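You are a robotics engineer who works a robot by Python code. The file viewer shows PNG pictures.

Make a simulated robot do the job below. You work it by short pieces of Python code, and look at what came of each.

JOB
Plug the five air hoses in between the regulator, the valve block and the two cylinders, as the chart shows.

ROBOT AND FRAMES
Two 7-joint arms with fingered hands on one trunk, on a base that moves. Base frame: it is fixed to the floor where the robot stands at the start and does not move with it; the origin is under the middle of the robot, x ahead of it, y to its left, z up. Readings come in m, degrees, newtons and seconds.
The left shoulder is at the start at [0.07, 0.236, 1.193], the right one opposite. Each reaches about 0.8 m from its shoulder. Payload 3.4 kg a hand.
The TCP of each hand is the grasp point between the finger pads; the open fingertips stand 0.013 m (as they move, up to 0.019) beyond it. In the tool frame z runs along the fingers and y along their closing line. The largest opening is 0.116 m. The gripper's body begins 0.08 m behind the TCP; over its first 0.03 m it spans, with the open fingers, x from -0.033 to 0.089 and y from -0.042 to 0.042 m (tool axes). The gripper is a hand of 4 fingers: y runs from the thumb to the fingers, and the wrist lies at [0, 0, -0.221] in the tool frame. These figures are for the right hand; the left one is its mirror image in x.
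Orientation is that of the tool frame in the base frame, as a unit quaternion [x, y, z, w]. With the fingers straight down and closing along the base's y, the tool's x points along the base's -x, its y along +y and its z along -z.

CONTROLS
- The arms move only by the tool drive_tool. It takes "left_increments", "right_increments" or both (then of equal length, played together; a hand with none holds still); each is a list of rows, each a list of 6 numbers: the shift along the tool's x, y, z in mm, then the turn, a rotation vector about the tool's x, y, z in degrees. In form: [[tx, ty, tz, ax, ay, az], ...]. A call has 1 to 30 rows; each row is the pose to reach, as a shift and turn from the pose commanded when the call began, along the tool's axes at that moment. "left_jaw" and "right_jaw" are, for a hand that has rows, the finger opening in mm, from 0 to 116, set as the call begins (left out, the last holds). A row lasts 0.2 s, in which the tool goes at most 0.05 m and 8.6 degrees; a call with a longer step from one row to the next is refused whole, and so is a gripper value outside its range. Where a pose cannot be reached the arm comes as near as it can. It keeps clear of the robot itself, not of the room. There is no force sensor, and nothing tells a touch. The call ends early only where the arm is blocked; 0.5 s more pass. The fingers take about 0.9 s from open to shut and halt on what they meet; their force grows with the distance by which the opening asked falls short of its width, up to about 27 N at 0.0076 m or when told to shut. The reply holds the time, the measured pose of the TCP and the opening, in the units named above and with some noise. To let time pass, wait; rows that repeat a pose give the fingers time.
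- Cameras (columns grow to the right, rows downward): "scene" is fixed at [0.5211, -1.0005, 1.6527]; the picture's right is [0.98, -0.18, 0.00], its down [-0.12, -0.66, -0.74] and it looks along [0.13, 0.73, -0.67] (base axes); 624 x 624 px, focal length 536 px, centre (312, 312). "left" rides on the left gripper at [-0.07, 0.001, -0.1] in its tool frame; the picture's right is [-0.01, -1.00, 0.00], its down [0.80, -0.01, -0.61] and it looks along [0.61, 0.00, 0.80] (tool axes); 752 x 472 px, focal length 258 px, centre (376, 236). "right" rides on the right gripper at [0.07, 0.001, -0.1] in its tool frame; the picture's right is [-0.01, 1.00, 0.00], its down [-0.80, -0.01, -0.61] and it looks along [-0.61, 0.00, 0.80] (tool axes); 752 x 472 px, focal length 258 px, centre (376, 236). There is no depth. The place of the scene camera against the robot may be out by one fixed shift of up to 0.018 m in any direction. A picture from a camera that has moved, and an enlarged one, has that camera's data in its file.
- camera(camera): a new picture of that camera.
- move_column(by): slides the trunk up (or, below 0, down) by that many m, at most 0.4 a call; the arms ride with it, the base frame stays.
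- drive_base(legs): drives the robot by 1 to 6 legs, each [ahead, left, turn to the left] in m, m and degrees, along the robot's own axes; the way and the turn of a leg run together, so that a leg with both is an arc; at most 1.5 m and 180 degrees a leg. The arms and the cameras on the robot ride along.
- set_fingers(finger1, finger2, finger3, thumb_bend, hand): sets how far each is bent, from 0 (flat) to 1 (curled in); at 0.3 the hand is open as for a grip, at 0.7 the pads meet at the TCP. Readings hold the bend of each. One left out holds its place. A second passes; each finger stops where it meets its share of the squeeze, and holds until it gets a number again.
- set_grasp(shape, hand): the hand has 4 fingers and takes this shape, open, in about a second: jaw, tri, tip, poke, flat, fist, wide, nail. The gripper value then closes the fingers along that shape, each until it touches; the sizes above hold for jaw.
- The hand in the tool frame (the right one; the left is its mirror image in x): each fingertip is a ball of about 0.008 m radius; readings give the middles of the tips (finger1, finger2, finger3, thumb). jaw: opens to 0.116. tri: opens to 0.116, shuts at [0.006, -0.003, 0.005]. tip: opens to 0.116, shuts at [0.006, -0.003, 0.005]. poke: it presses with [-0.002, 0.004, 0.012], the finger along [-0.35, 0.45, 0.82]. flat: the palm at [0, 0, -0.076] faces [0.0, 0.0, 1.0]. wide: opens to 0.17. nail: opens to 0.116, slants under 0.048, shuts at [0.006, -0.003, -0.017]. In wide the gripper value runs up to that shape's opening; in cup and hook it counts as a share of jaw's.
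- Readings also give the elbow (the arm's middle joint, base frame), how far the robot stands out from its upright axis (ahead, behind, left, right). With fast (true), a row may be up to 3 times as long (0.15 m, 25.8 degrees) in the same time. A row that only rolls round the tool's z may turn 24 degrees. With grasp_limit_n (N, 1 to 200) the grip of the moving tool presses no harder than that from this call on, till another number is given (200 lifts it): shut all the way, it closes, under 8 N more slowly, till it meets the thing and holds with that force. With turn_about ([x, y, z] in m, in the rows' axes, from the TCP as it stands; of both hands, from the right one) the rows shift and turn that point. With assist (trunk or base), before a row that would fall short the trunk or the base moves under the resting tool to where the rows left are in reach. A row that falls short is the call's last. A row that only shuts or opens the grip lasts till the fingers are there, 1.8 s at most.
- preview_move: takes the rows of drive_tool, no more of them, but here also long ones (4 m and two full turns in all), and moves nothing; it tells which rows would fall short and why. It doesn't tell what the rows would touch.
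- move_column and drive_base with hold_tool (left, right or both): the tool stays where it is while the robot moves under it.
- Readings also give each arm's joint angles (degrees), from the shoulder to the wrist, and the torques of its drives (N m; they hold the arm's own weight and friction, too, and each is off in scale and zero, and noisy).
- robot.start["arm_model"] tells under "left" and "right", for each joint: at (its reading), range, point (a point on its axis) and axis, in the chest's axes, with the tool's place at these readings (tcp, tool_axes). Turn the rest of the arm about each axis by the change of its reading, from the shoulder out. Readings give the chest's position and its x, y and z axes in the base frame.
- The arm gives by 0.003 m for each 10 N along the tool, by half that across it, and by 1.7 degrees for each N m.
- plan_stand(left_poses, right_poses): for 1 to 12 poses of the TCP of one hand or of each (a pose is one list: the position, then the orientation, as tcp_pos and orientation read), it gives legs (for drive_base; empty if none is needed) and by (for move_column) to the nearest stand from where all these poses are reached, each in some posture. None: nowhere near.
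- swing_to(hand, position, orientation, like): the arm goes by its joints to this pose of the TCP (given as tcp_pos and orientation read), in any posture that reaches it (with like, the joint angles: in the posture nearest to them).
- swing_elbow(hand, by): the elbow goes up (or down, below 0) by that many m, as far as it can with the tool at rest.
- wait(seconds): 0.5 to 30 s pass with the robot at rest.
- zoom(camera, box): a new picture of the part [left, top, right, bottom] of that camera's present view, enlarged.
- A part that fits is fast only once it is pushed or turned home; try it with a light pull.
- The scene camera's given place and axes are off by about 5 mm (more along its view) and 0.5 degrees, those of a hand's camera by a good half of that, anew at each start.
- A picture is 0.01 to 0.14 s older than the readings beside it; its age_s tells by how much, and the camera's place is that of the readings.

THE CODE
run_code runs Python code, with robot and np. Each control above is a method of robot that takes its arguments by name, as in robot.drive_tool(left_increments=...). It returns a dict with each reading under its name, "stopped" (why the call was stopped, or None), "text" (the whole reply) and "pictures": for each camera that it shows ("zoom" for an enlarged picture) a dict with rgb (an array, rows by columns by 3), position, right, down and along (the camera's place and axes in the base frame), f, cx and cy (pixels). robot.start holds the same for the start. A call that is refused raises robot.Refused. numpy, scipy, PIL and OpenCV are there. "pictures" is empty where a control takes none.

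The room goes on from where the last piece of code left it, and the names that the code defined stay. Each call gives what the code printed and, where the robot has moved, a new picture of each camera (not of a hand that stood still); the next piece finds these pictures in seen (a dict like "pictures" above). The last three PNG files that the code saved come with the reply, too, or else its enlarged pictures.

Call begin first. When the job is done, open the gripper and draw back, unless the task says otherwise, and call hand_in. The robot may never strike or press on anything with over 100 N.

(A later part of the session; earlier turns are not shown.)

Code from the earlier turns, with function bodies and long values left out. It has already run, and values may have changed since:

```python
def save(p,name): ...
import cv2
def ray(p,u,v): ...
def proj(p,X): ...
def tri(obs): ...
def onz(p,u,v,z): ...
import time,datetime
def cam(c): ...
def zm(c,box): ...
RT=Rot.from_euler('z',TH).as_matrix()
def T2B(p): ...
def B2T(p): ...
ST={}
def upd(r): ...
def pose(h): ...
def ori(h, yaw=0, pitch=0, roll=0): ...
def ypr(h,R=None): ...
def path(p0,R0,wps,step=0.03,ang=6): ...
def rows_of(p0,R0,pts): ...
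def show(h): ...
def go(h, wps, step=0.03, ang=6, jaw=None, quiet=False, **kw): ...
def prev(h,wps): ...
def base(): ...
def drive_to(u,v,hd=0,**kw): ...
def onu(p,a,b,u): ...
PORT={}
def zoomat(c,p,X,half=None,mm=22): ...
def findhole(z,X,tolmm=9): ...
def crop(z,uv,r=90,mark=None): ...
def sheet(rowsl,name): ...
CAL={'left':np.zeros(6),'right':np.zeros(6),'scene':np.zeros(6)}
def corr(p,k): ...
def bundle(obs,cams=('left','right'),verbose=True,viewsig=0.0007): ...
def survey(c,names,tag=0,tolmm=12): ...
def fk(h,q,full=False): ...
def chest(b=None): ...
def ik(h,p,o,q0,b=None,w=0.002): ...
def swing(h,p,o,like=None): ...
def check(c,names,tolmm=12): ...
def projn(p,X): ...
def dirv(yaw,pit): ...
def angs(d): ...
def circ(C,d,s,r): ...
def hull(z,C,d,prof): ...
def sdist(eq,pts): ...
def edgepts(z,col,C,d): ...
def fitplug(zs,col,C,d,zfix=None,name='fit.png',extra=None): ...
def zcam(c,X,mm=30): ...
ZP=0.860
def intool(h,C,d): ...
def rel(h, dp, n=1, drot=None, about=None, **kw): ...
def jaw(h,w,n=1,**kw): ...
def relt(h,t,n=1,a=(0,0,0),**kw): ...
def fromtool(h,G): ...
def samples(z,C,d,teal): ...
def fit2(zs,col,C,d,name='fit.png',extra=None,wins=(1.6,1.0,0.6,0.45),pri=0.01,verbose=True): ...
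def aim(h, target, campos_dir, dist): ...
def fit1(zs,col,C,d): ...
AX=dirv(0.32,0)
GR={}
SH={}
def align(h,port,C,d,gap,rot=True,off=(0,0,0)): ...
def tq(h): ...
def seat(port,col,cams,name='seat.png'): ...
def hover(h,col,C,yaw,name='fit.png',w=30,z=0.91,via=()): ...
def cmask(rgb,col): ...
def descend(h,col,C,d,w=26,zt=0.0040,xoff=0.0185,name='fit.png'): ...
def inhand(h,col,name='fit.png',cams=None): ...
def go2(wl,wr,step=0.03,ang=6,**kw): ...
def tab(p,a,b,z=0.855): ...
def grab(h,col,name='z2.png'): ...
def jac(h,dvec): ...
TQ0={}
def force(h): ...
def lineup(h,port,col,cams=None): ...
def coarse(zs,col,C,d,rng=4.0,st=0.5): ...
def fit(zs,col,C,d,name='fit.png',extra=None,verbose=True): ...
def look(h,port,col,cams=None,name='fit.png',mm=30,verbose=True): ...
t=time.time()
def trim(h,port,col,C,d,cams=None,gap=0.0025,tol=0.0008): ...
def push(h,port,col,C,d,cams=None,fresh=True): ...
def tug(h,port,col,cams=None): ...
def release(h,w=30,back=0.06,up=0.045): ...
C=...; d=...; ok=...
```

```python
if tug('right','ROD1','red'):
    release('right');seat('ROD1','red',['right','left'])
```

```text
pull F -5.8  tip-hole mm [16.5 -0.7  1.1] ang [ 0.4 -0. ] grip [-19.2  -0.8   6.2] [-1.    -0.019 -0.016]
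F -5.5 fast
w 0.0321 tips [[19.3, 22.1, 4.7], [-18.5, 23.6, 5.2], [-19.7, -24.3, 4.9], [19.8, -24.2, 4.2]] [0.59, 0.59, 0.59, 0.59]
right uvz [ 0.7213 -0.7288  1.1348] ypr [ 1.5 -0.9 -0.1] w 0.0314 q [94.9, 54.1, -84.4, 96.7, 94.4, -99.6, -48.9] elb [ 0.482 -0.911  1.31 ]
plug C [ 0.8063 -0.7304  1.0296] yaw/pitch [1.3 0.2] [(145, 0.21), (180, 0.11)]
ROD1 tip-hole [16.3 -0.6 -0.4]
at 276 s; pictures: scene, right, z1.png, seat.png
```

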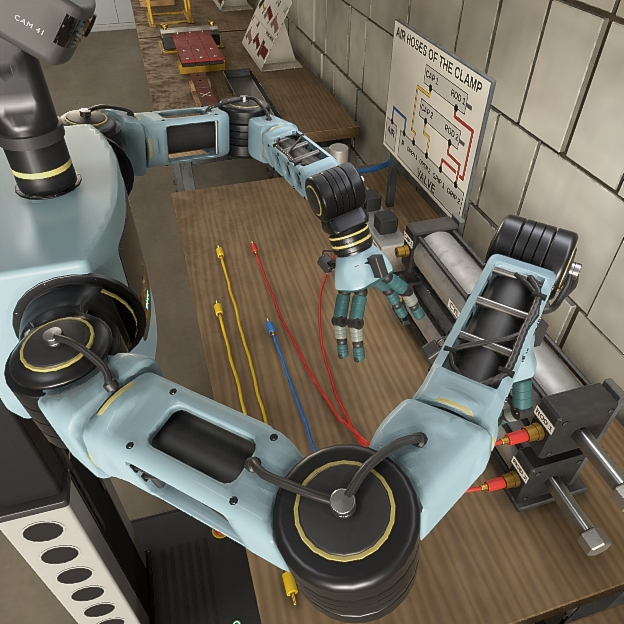

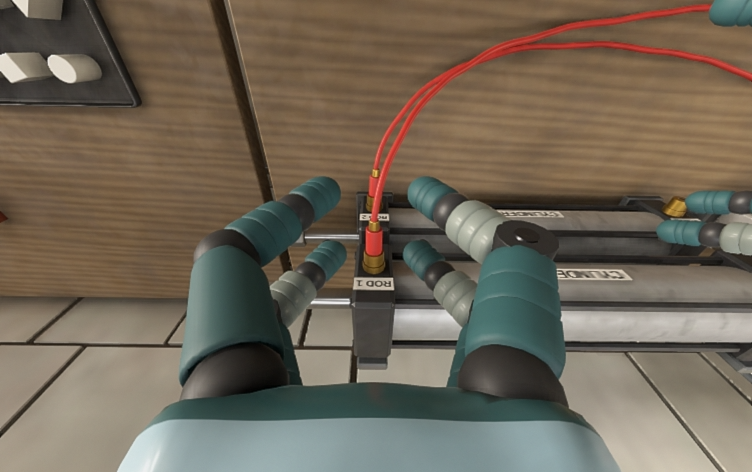

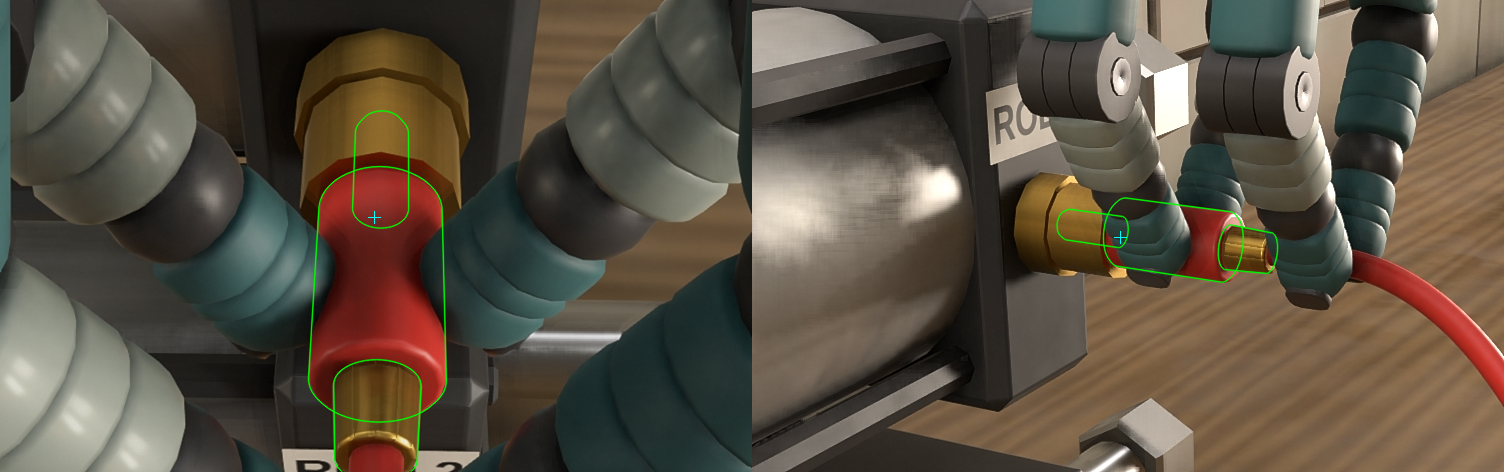

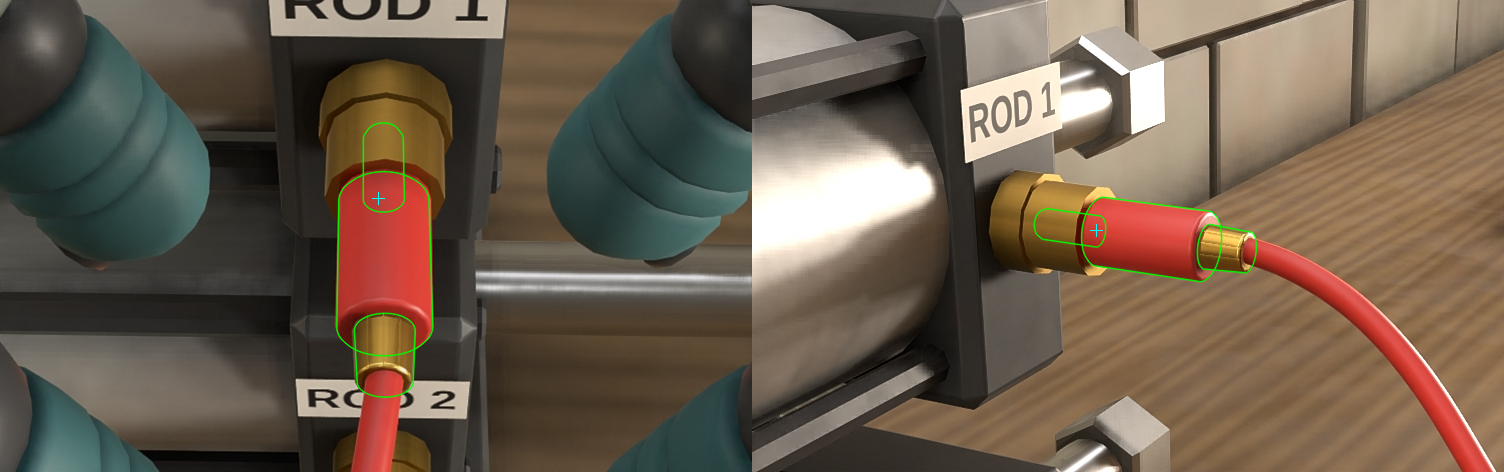

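```python
go('right',[((0.62,-0.70,1.15),(10,0,0))])
go('left',[((0.64,-0.40,1.12),(-35,15,0)),((0.62,-0.25,1.12),(10,0,0))])
drive_to(0.26,-0.15);show('left');show('right')
```

```text
right uvz [ 0.6187 -0.7027  1.149 ] ypr [10.  -0.1  0. ] w 0.0314 q [100.0, 64.9, -83.6, 122.3, 101.9, -100.8, -41.7] elb [ 0.439 -0.941  1.312]
left uvz [ 0.6194 -0.251   1.117 ] ypr [10.1 -0.  -0.1] w 0.1156 q [86.8, 63.5, -76.2, 125.0, 95.2, -99.6, -17.6] elb [ 0.453 -0.002  1.287]
base [ 0.267 -0.15  -0.7  ]
left uvz [0.6527 0.0567 1.1182] ypr [ 9.8 -0.1  0. ] w 0.1156 q [86.8, 63.4, -76.2, 125.1, 95.2, -99.6, -17.5] elb [0.487 0.311 1.286]
right uvz [ 0.649  -0.3929  1.1514] ypr [ 9.7 -0.3  0.2] w 0.0314 q [99.5, 65.0, -83.9, 122.4, 101.5, -100.3, -41.8] elb [ 0.466 -0.627  1.316]
at 284 s; pictures: scene, right, left
```

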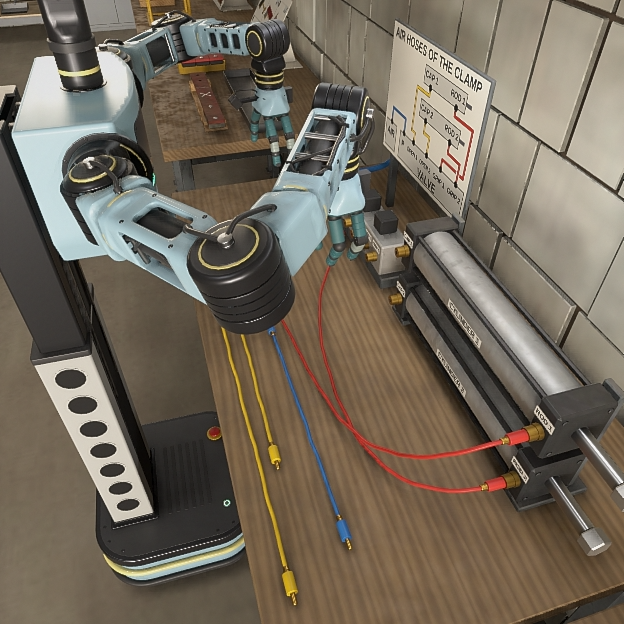

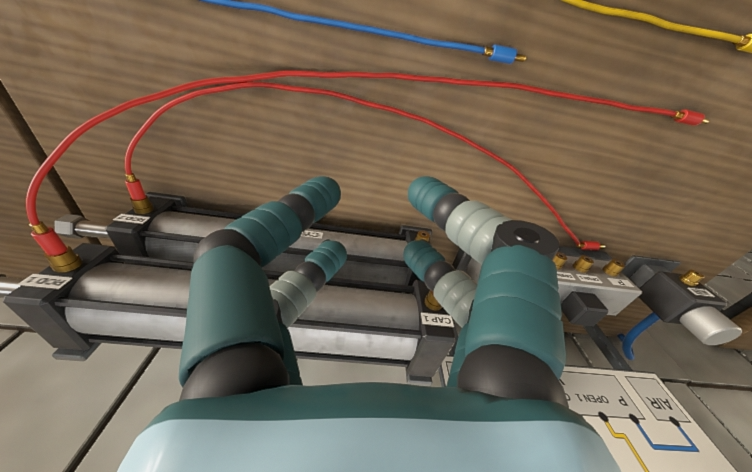

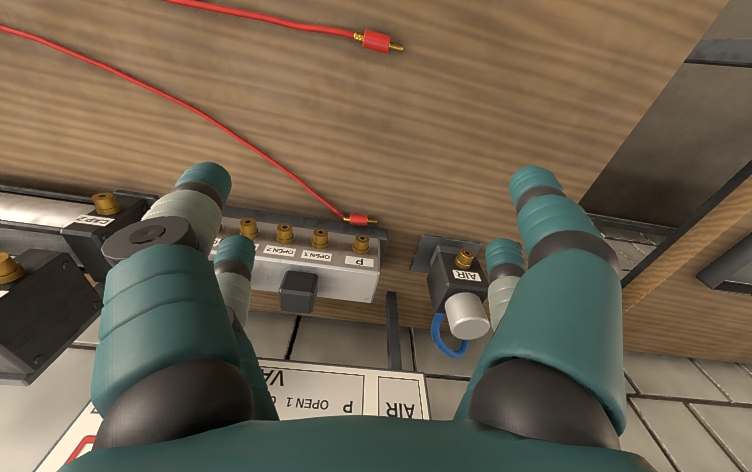

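```python
p=corr(cam('left'),CAL['left'])
for a,b in [(360,219),(340,215),(310,189),(280,167),(250,146),(220,126),(180,101),(120,73),(376,41)]: print((a,b),tab(p,a,b,0.856))
save(zm('left',[240,140,420,260]),'z1.png')
```

```text
(360, 219) [0.8247 0.0625 0.856 ]
(340, 215) [0.8228 0.0294 0.856 ]
(310, 189) [ 0.7843 -0.0198  0.856 ]
(280, 167) [ 0.7568 -0.0631  0.856 ]
(250, 146) [ 0.7335 -0.1021  0.856 ]
(220, 126) [ 0.7136 -0.1377  0.856 ]
(180, 101) [ 0.6918 -0.181   0.856 ]
(120, 73) [ 0.673  -0.2418  0.856 ]
(376, 41) [0.5901 0.0464 0.856 ]
at 284 s; pictures: z1.png
```

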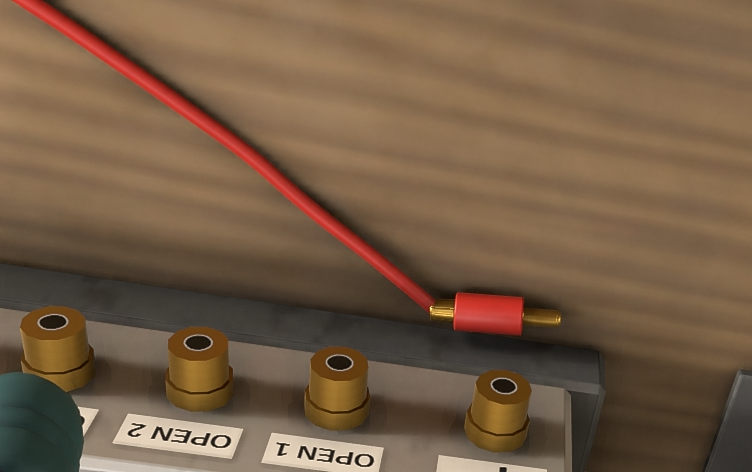

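```python
go('left',[((0.70,-0.05,1.02),(45,0,0)),((0.7335,-0.102,0.93),(60,0,0))],jaw=24)
go('left',[((0.7335,-0.102,0.8645),(60,0,0))],step=0.012)
save(cam('left'),'z1.png')
jaw('left',0,n=6,grasp_limit_n=6)
go('left',[((0.715,-0.095,0.866),(72,0,0)),((0.695,-0.088,0.866),(86,0,0))],step=0.008,ang=4)
```

```text
left uvz [ 0.7355 -0.0985  0.9305] ypr [59.7  0.   0.3] w 0.0236 q [70.5, 24.1, -89.1, 87.9, 72.4, -82.4, 35.5] elb [0.584 0.165 1.2  ]
left uvz [ 0.7338 -0.1045  0.864 ] ypr [60.1 -0.5 -0.5] w 0.0237 q [64.1, 20.7, -91.6, 80.5, 67.2, -75.2, 34.1] elb [0.578 0.148 1.172]
w 0.0 tips [[-19.0, 8.4, 6.4], [18.8, 4.8, 6.1], [18.9, -9.6, 5.3], [-19.1, -6.0, 5.8]] [0.69, 0.71, 0.69, 0.7]
left uvz [ 0.694  -0.0875  0.8652] ypr [85.9 -0.  -0.3] w 0.0 q [61.4, 27.4, -90.8, 93.0, 63.1, -77.6, 65.6] elb [0.563 0.178 1.167]
at 293 s; pictures: scene, left, z1.png
```

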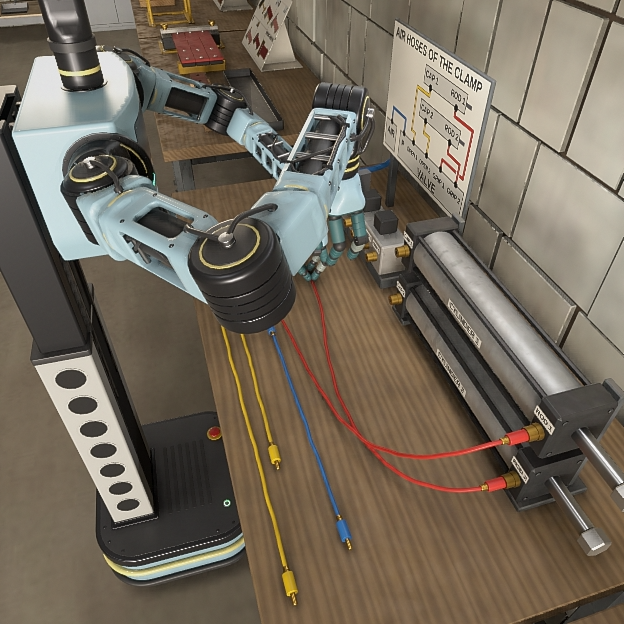

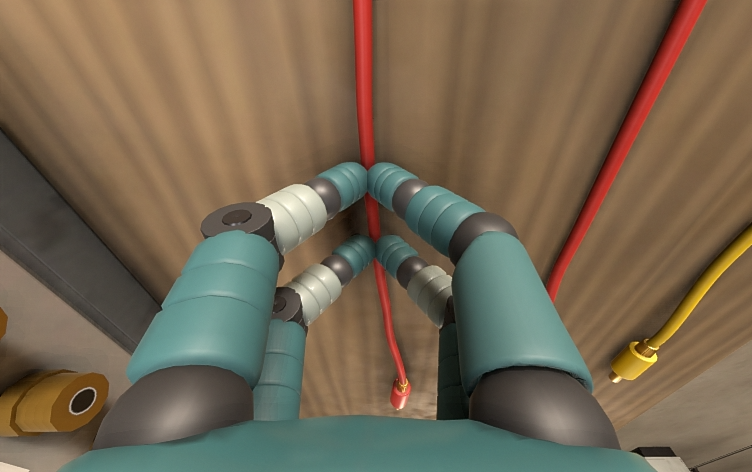

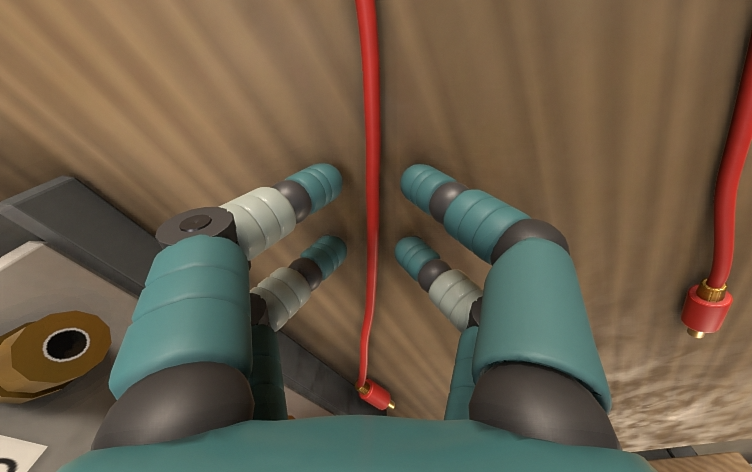

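```python
jaw('left',24,n=2,grasp_limit_n=200)
go('left',[((0.694,-0.088,0.92),(86,0,0)),((0.68,0.05,0.95),(86,0,0))],step=0.02)
p=corr(cam('left'),CAL['left'])
def findplug(p,col,near,rad=0.06):
    m,_=cmask(p['rgb'],col);dt=cv2.distanceTransform(m.astype(np.uint8),cv2.DIST_L2,5)
    ys,xs=np.nonzero(dt>1.5);best=[]
    for y,x in zip(ys,xs):
        X=onz(p,x+.5,y+.5,ZP);dep=(X-p['position'])@p['along'];Xt=B2T(X)
        if dep>0 and np.linalg.norm(Xt[:2]-np.array(near[:2]))<rad: best.append((dt[y,x]*dep/p['f'],*Xt))
    b=np.array(best);b=b[b[:,0]>0.8*b[:,0].max()];return b[:,1:].mean(0)
C=findplug(p,'red',(0.68,0.07));print(C)
```

```text
w 0.0243 tips [[-19.0, 19.6, 4.2], [19.7, 20.4, 5.3], [19.3, -19.9, 4.2], [-19.2, -20.2, 5.1]] [0.62, 0.62, 0.62, 0.62]
left uvz [0.6801 0.0478 0.9522] ypr [85.9  0.1  0.2] w 0.0243 q [67.6, 56.5, -85.5, 114.4, 72.9, -82.3, 55.3] elb [0.503 0.294 1.224]
[0.683  0.1079 0.86  ]
at 297 s; pictures: scene, left
```

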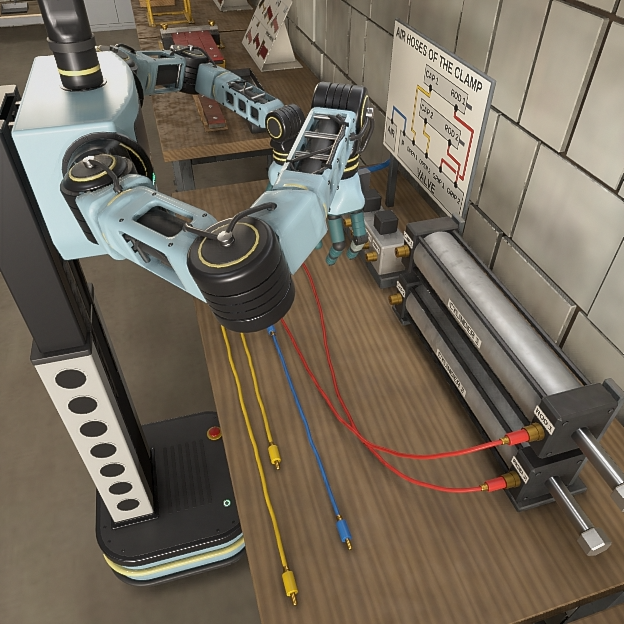

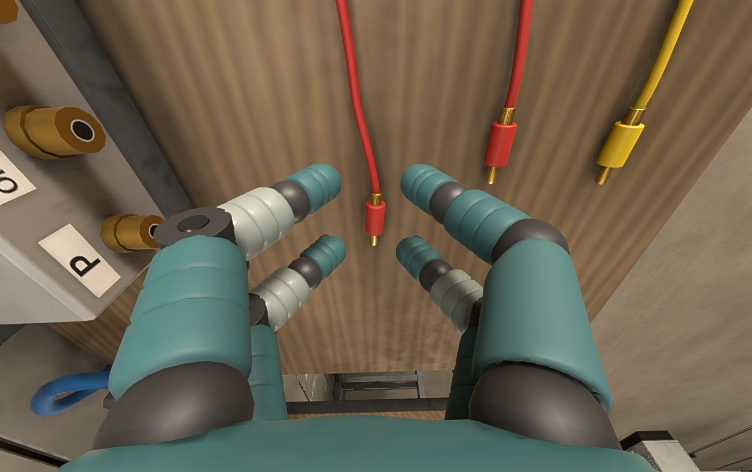

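```python
C,d=hover('left','red',C,85,name=None)
C,d=descend('left','red',C,d,w=28,name='z1.png')
C,d=grab('left','red')
```

```text
left uvz [0.6817 0.0906 0.9086] ypr [85.4  0.1 -0.1] w 0.0298 q [62.9, 61.1, -87.2, 111.0, 69.7, -75.3, 48.5] elb [0.482 0.304 1.218]
plug C [0.6832 0.1033 0.8599] yaw/pitch [83.5 -0.6] [(214, 0.05, 1.0)]
plug C [0.6832 0.1033 0.8599] yaw/pitch [83.5 -1. ] [(244, 0.06, 1.0)]
plug C [0.6826 0.1028 0.8597] yaw/pitch [83.3  0.7] [(235, 0.04, 1.0)]
  in tool [17.5 -1.8 15.9] [1.    0.    0.005] tcp z 0.875
plug C [0.6825 0.1031 0.8589] yaw/pitch [83.4  0.4] [(231, 0.04, 1.0)]
  in tool [19.3  0.1  5.4] [1.    0.001 0.003] tcp z 0.8639
   tq [7.29, 2.07, 3.36, 1.37, 0.26, 0.26, 0.2] tcp [0.6802 0.0844 0.8639] w 0.0281
w 0.0005 tips [[-19.1, 10.2, 5.6], [19.8, 13.0, 4.5], [18.6, -13.5, 5.6], [-18.2, -8.8, 6.3]] [0.68, 0.66, 0.66, 0.7]
w 0.0002 tips [[-19.1, 10.2, 5.6], [19.3, 11.9, 4.2], [19.1, -13.3, 4.4], [-18.0, -8.0, 5.2]] [0.69, 0.67, 0.67, 0.7]
plug C [0.6837 0.1045 0.8587] yaw/pitch [83. -2.] [(133, 0.06)]
  grip [21.6  1.1  6.1] [1.    0.006 0.03 ] tips [[-19.1, 10.2, 5.6], [19.3, 11.9, 4.2], [19.1, -13.3, 4.4], [-18.0, -8.0, 5.2]]
plug C [0.6844 0.1043 0.8836] yaw/pitch [83.1 -1.6] [(134, 0.06)]
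  grip [21.8  0.8  6.8] [1.    0.003 0.029] tips [[-19.1, 10.2, 5.6], [19.3, 11.9, 4.2], [19.1, -13.3, 4.4], [-18.0, -8.0, 5.2]]
at 305 s; pictures: scene, left, z1.png, z2.png
```

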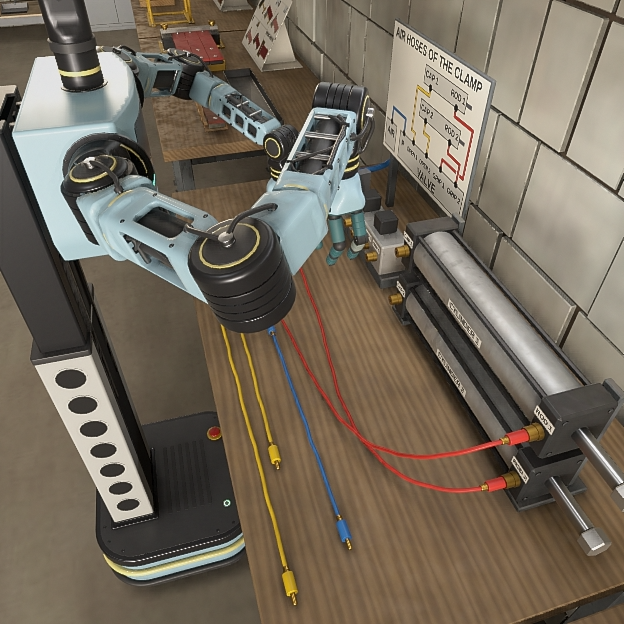

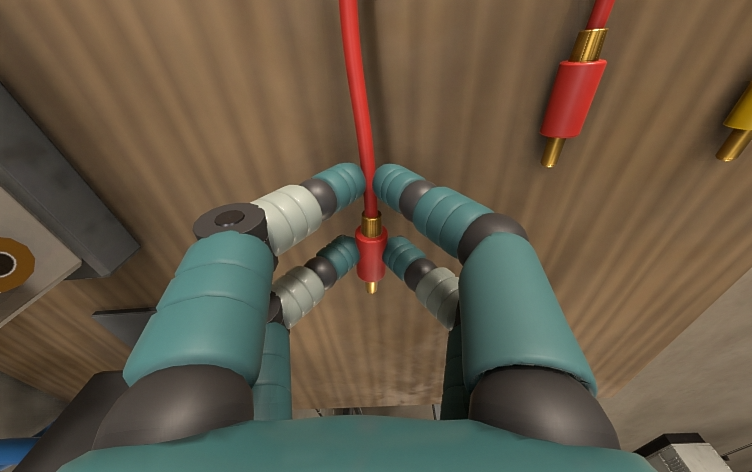

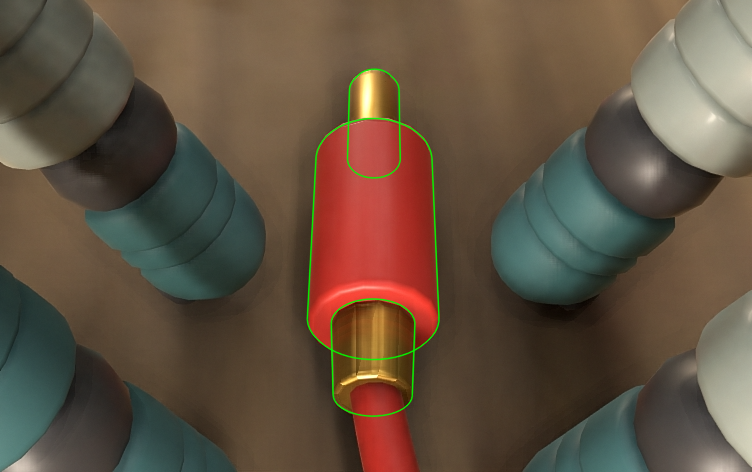

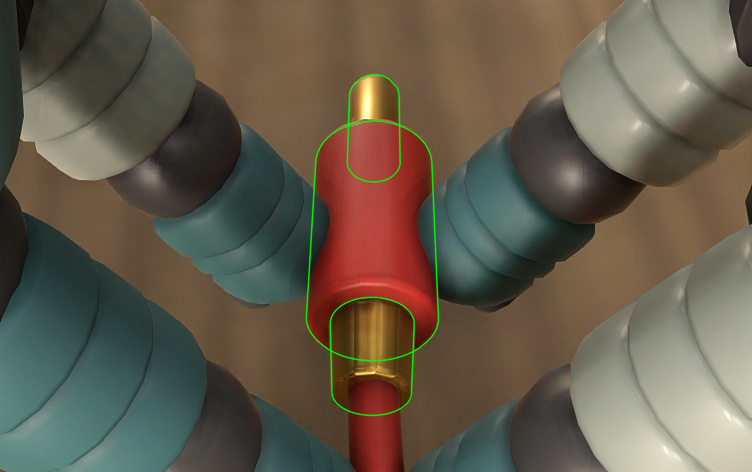

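```python
go('right',[((0.58,-0.42,1.15),(20,0,0))],jaw=116)
go('left',[((0.70,0.04,0.905),(60,0,0)),((0.72,-0.04,0.915),(25,0,0))],step=0.012,ang=4)
save(cam('right'),'z1.png')
go('left',[((0.735,-0.10,0.92),(8,0,0)),((0.735,-0.141,0.923),(0,0,0))],step=0.012,ang=4)
```

```text
right uvz [ 0.5786 -0.4197  1.1505] ypr [20.   0.1 -0. ] w 0.1157 q [99.5, 81.0, -79.9, 138.0, 105.4, -101.6, -52.2] elb [ 0.398 -0.655  1.304]
left uvz [ 0.7188 -0.0384  0.9166] ypr [25.   0.1 -0.1] w 0.0002 q [70.4, 36.0, -91.9, 97.5, 72.1, -78.9, -0.7] elb [0.562 0.217 1.205]
left uvz [ 0.7357 -0.1414  0.9218] ypr [-0.   0.   0.2] w 0.0002 q [72.5, 15.6, -93.0, 80.9, 74.3, -80.1, -22.0] elb [0.594 0.124 1.204]
at 314 s; pictures: scene, right, left, z1.png
```

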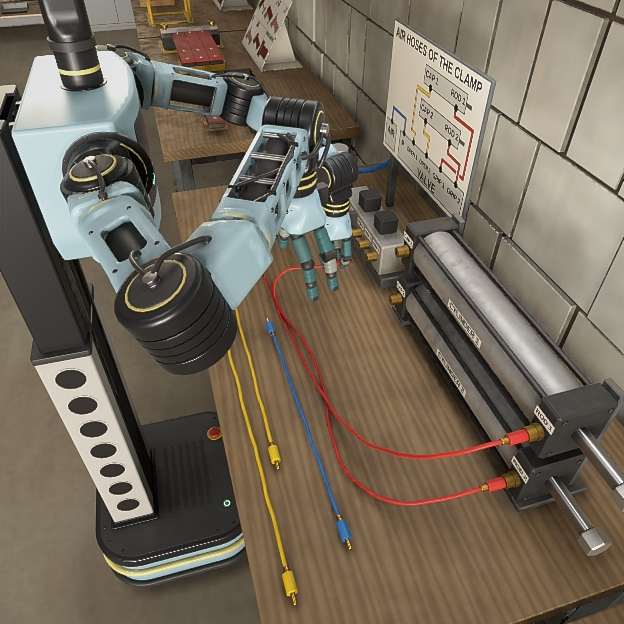

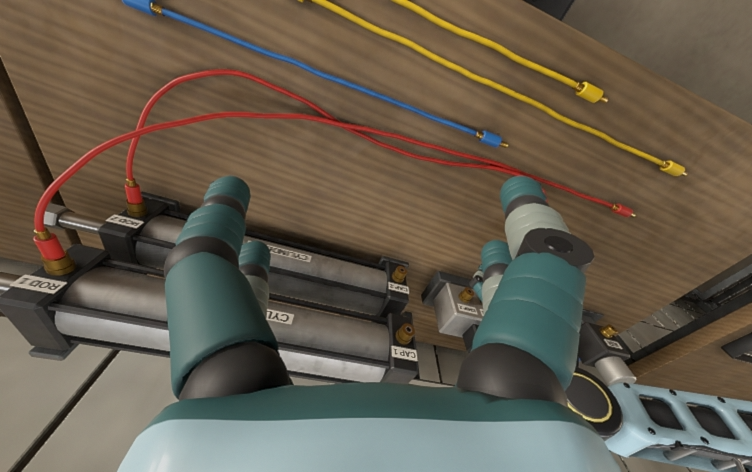

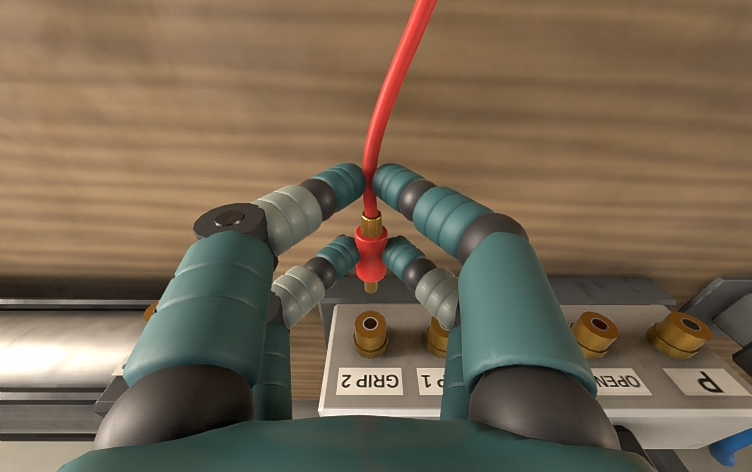

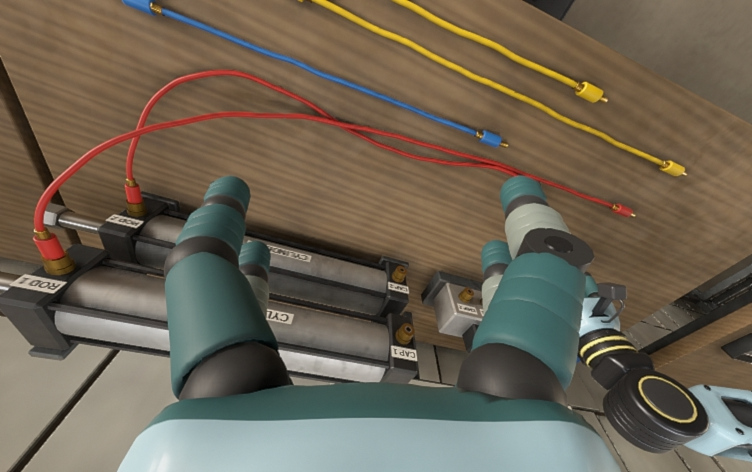

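```python
go('right',[((0.64,-0.38,1.05),(45,15,0)),((0.685,-0.34,0.975),(65,30,0))])
C,d=lineup('left','GRIP2','red')
```

```text
right uvz [ 0.6864 -0.3405  0.9723] ypr [64.8 29.9  0. ] w 0.1157 q [71.7, 72.5, -94.5, 120.8, 83.6, -45.5, -110.0] elb [ 0.427 -0.641  1.255]
   left shift [-0.1  1.   0. ]   right shift [ 0.8 -0.4 -0.1]plug C [ 0.7573 -0.1413  0.9155] yaw/pitch [-0.1 -2.3] [(108, 0.07), (167, 0.08)]
  tip-hole mm [-29.7   0.1  -1.4] ang [-0.1 -2.3] grip [21.7 -0.3  5.8] [0.999 0.001 0.041]
  tip-hole mm [-25.3  -1.5  -0.3] ang [ 0.4 -0.3] grip [21.9 -0.5  7.9] [0.999 0.004 0.041]
   left shift [0.  1.1 0.2]   right shift [ 0.7 -0.4 -0.1]plug C [ 0.7751 -0.1407  0.9164] yaw/pitch [ 0.2 -0.3] [(123, 0.08), (146, 0.1)]
  tip-hole mm [-11.8   0.8   0.5] ang [ 0.2 -0.3] grip [20.6 -1.   6.6] [0.999 0.006 0.046]
   left shift [0.  1.2 0.2]   right shift [ 0.7 -0.4 -0.1]plug C [ 0.7762 -0.1415  0.9157] yaw/pitch [ 0.2 -0.1] [(123, 0.08), (144, 0.11)]
  tip-hole mm [-10.7   0.    0. ] ang [ 0.2 -0.1] grip [21.5  0.4  7.4] [0.999 0.006 0.042]
   left shift [0.9 1.  1.3]   right shift [-0.8  0.1 -0.9]plug C [ 0.7825 -0.1421  0.9157] yaw/pitch [ 0.3 -0.2] [(123, 0.04), (134, 0.13)]
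  tip-hole mm [-4.4 -0.6 -0.1] ang [ 0.3 -0.2] grip [21.3 -0.1  6.7] [0.999 0.004 0.042]
left uvz [ 0.761  -0.1425  0.9215] ypr [0.6 2.2 0.1] w 0.0002 q [72.3, 13.6, -92.8, 75.6, 72.6, -78.2, -24.3] elb [0.597 0.116 1.209]
at 319 s; pictures: scene, right, left, z1.png, z2.png, z3.png
```

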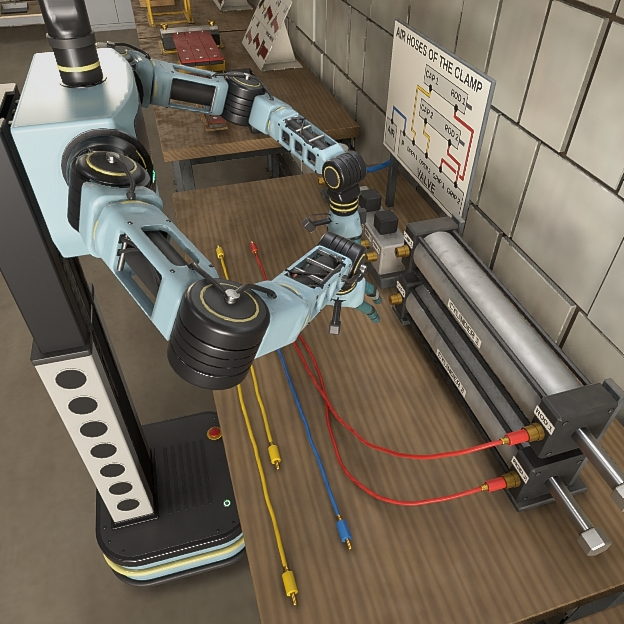

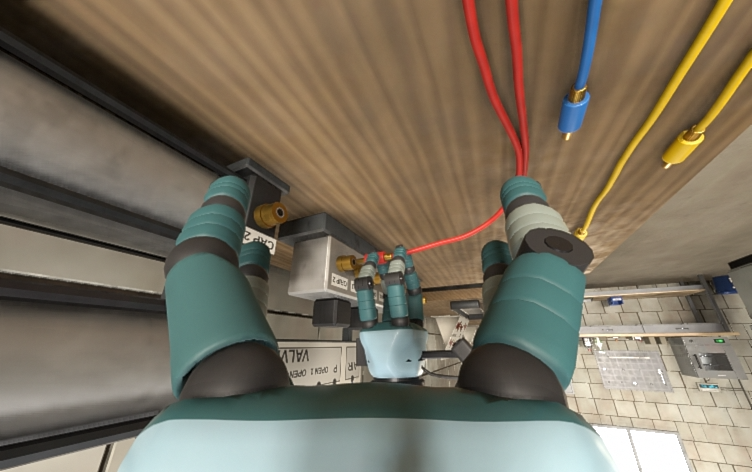

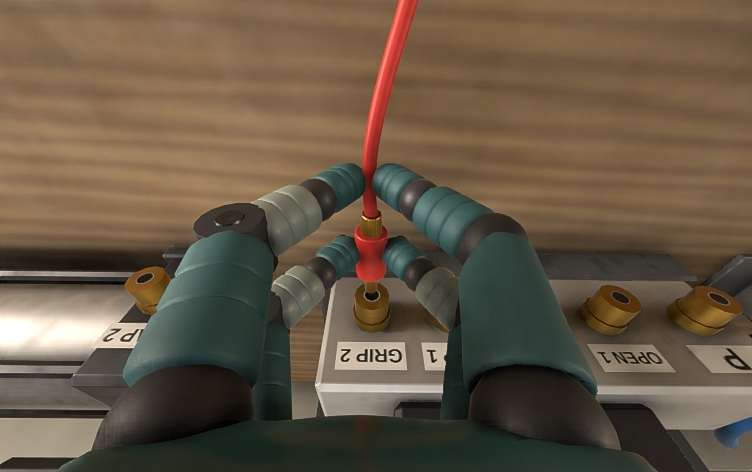

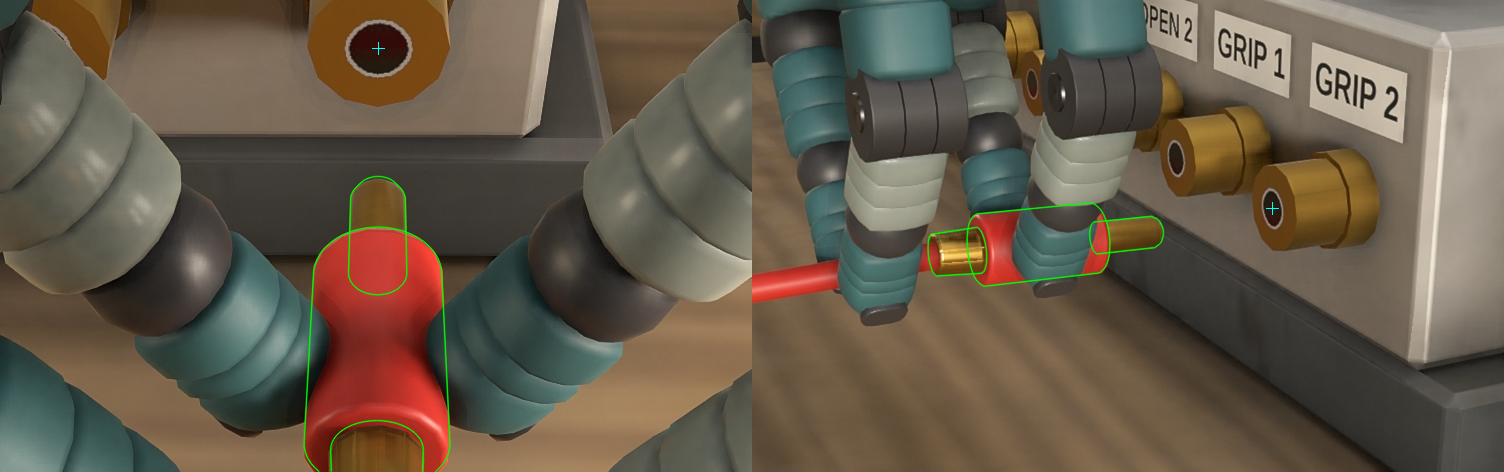

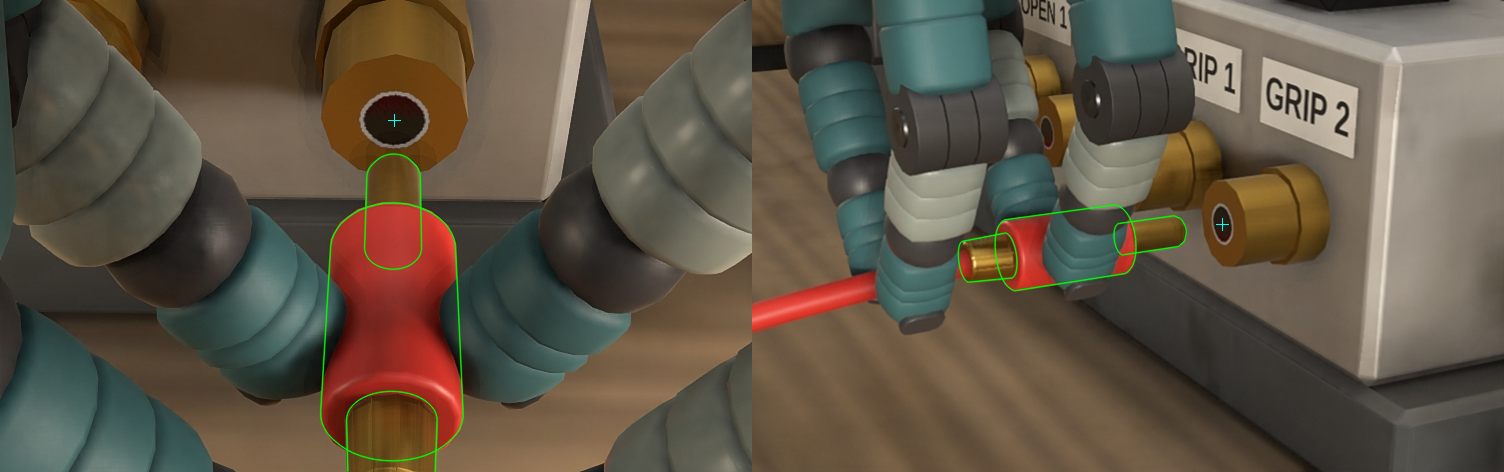

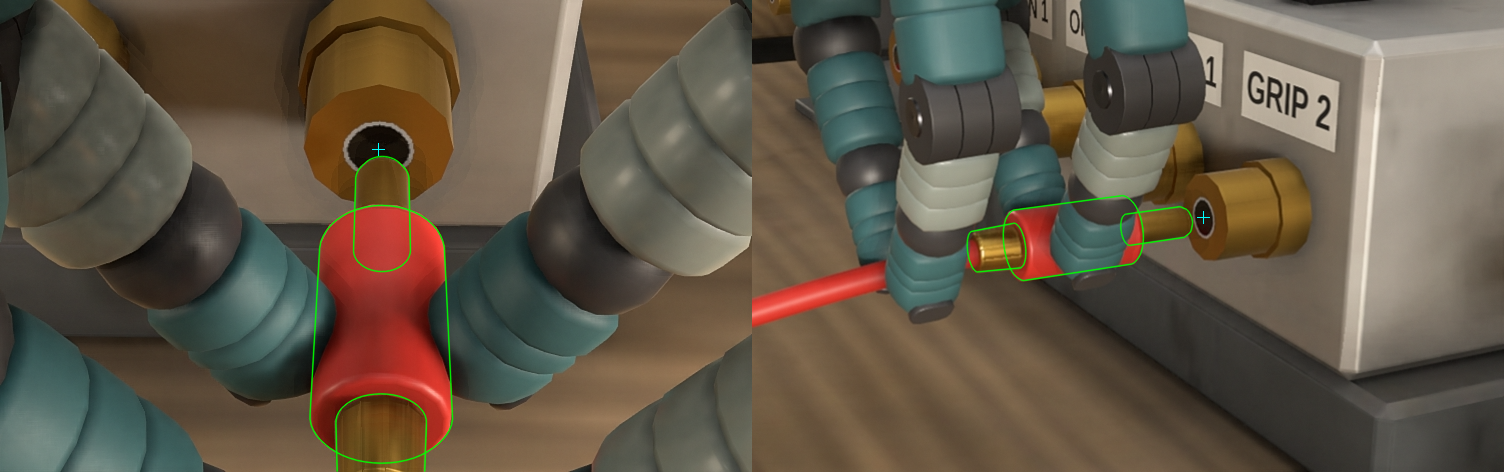

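```python
def finish(h,port,col,C,d,cams=None,**kw):
    o='left' if h=='right' else 'right'
    C,d,ok=trim(h,port,col,C,d,cams)
    if ok: C,d,ok=push(h,port,col,C,d,cams)
    if ok: ok=tug(h,port,col,cams)
    if ok: release(h,**kw);seat(port,col,cams or [h,o])
    return C,d,ok
C,d,ok=finish('left','GRIP2','red',C,d);print(ok)
```

```text
step 7.4 F -0.1  tip-hole mm [ 1.9 -0.9  0.2] ang [0.4 0.2] grip [21.3  0.6  6.8] [0.999 0.004 0.035]
step 5.0 F 5.6  tip-hole mm [ 6.7 -0.8  0.5] ang [0.5 1.2] grip [22.  -0.1  5.5] [1.    0.002 0.017]
step 5.0 F 5.9  tip-hole mm [ 9.7 -0.8  0.6] ang [0.6 0.8] grip [20.4  1.3  6.6] [ 1.    -0.001  0.025]
step 3.0 F 11.2  tip-hole mm [11.9 -1.7  0.5] ang [0.9 0.6] grip [21.9  1.9  6.1] [ 1.    -0.009  0.025]
step 3.0 F 14.7  tip-hole mm [11.4 -1.1 -0.4] ang [ 0.8 -0.9] grip [20.2  1.   7.7] [ 0.999 -0.004  0.051]
step 3.0 F 15.0  tip-hole mm [17.9 -2.5  0.9] ang [1.2 1.3] grip [22.6  2.5  7.7] [ 1.    -0.011  0.011]
HOME
pull F -7.1  tip-hole mm [16.9 -2.3  1. ] ang [0.7 3. ] grip [22.4  1.8  7.9] [ 1.    -0.003 -0.009]
F -4.0 fast
w 0.0316 tips [[-18.5, 22.6, 4.1], [19.1, 22.4, 3.6], [18.8, -24.6, 4.3], [-18.4, -22.8, 4.5]] [0.59, 0.59, 0.59, 0.59]
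left uvz [ 0.7136 -0.1433  1.0182] ypr [ 0.6  2.5 -0. ] w 0.031 q [79.5, 20.0, -87.5, 95.3, 77.5, -89.1, -13.5] elb [0.603 0.144 1.248]
plug C [ 0.8033 -0.1433  0.9169] yaw/pitch [ 0.2 -0.4] [(143, 0.05), (176, 0.03)]
GRIP2 tip-hole [16.4 -1.8  1. ]
True
at 329 s; pictures: scene, left, z3.png, z1.png, seat.png
```

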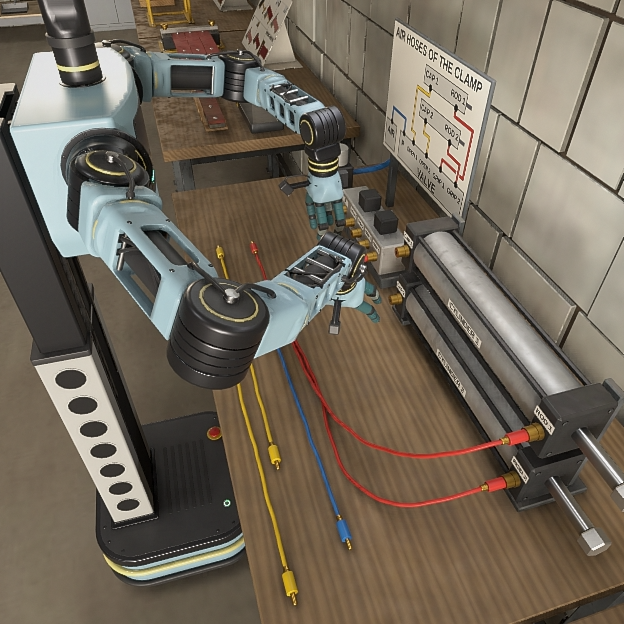

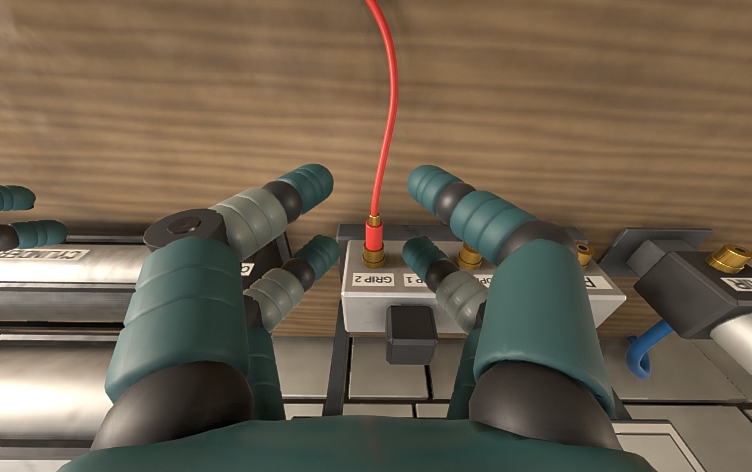

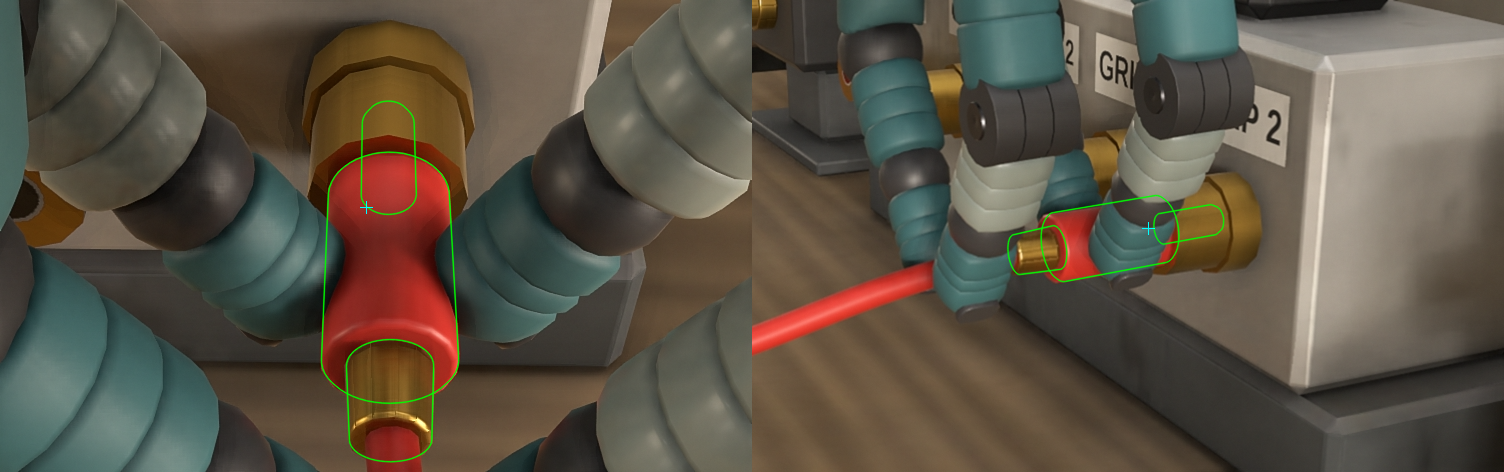

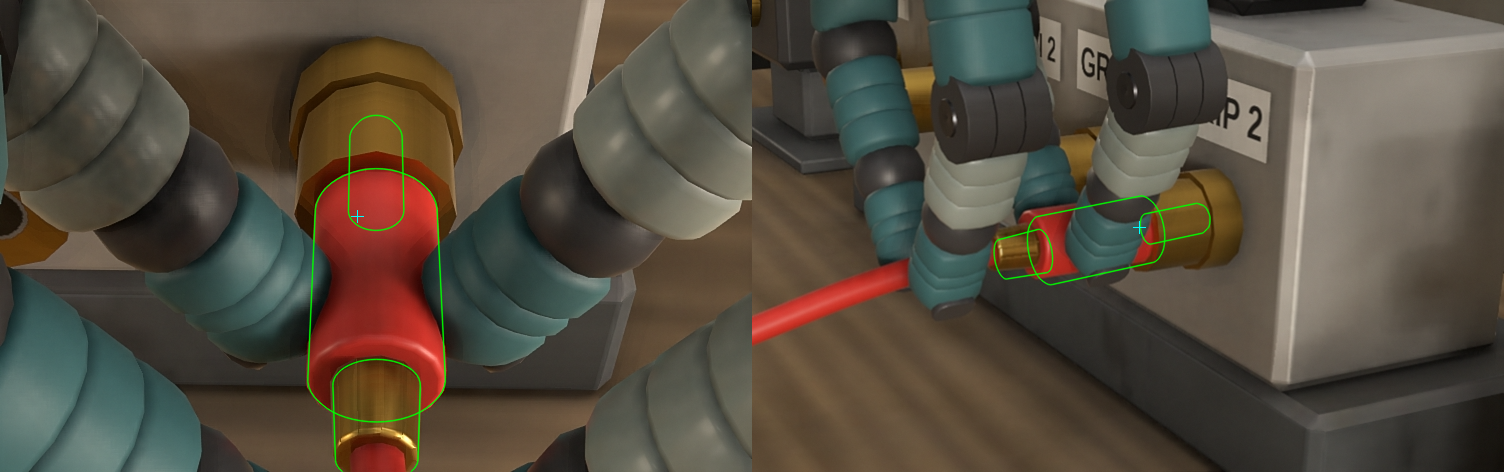

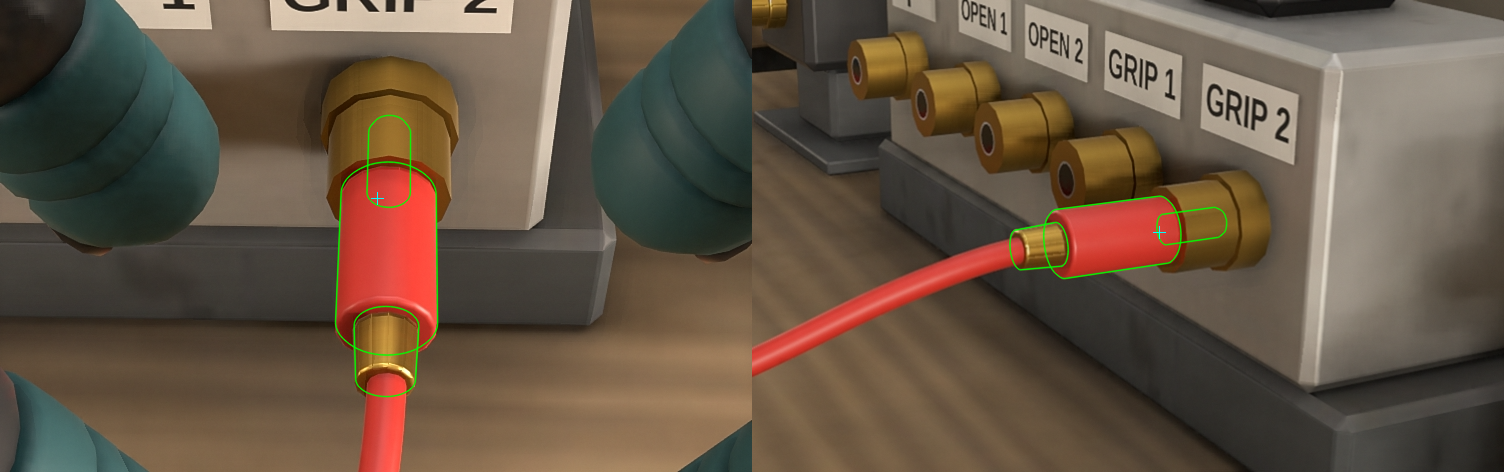

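```python
go('left',[((0.66,-0.05,1.02),(45,0,0)),((0.60,0.0,0.97),(90,0,0))])
p=corr(cam('left'),CAL['left']);C=findplug(p,'red',(0.59,0.046));print(C);save(p,'z1.png')
C,d=hover('left','red',C,90,name=None)
C,d=descend('left','red',C,d,w=28,name=None)
C,d=grab('left','red')
```

```text
left uvz [0.5986 0.0039 0.9674] ypr [89.6 -0.2  0.1] w 0.031 q [66.9, 56.3, -88.1, 131.6, 68.9, -85.5, 76.5] elb [0.503 0.294 1.222]
[0.5908 0.0502 0.86  ]
left uvz [0.59   0.0276 0.9136] ypr [90.   0.3  0.1] w 0.031 q [60.5, 59.7, -92.5, 129.1, 60.2, -78.6, 73.9] elb [0.479 0.304 1.209]
plug C [0.5896 0.0467 0.86  ] yaw/pitch [88.5  0.5] [(213, 0.03, 1.0)]
plug C [0.5896 0.0467 0.8601] yaw/pitch [88.5  0.3] [(243, 0.03, 1.0)]
plug C [0.5885 0.0461 0.8585] yaw/pitch [88.6  1.4] [(235, 0.05, 1.0)]
  in tool [16.3 -3.2 14. ] [1.    0.003 0.002] tcp z 0.8724
plug C [0.5899 0.0469 0.859 ] yaw/pitch [88.4  0.8] [(231, 0.05, 1.0)]
  in tool [18.8  1.   5.3] [ 1.     0.004 -0.   ] tcp z 0.8638
   tq [5.31, 2.29, 2.1, 3.01, 0.34, 0.4, 0.24] tcp [0.5884 0.0286 0.8638] w 0.0296
w 0.0029 tips [[-18.6, 11.4, 6.3], [18.8, 14.6, 3.6], [18.9, -14.4, 4.1], [-18.2, -8.7, 5.9]] [0.68, 0.66, 0.66, 0.7]
w 0.0025 tips [[-19.3, 10.0, 5.2], [18.1, 12.2, 4.1], [18.8, -11.8, 4.1], [-18.2, -8.5, 5.3]] [0.68, 0.68, 0.67, 0.7]
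plug C [0.5897 0.0462 0.8577] yaw/pitch [92.1 -0.5] [(137, 0.06)]
  grip [19.   2.3  6.5] [ 0.998 -0.059  0.006] tips [[-19.3, 10.0, 5.2], [18.1, 12.2, 4.1], [18.8, -11.8, 4.1], [-18.2, -8.5, 5.3]]
plug C [0.5868 0.0485 0.8826] yaw/pitch [91.9  0.7] [(142, 0.06)]
  grip [20.2  0.6  9.1] [ 0.998 -0.054 -0.013] tips [[-19.3, 10.0, 5.2], [18.1, 12.2, 4.1], [18.8, -11.8, 4.1], [-18.2, -8.5, 5.3]]
at 341 s; pictures: scene, left, z1.png, z2.png
```

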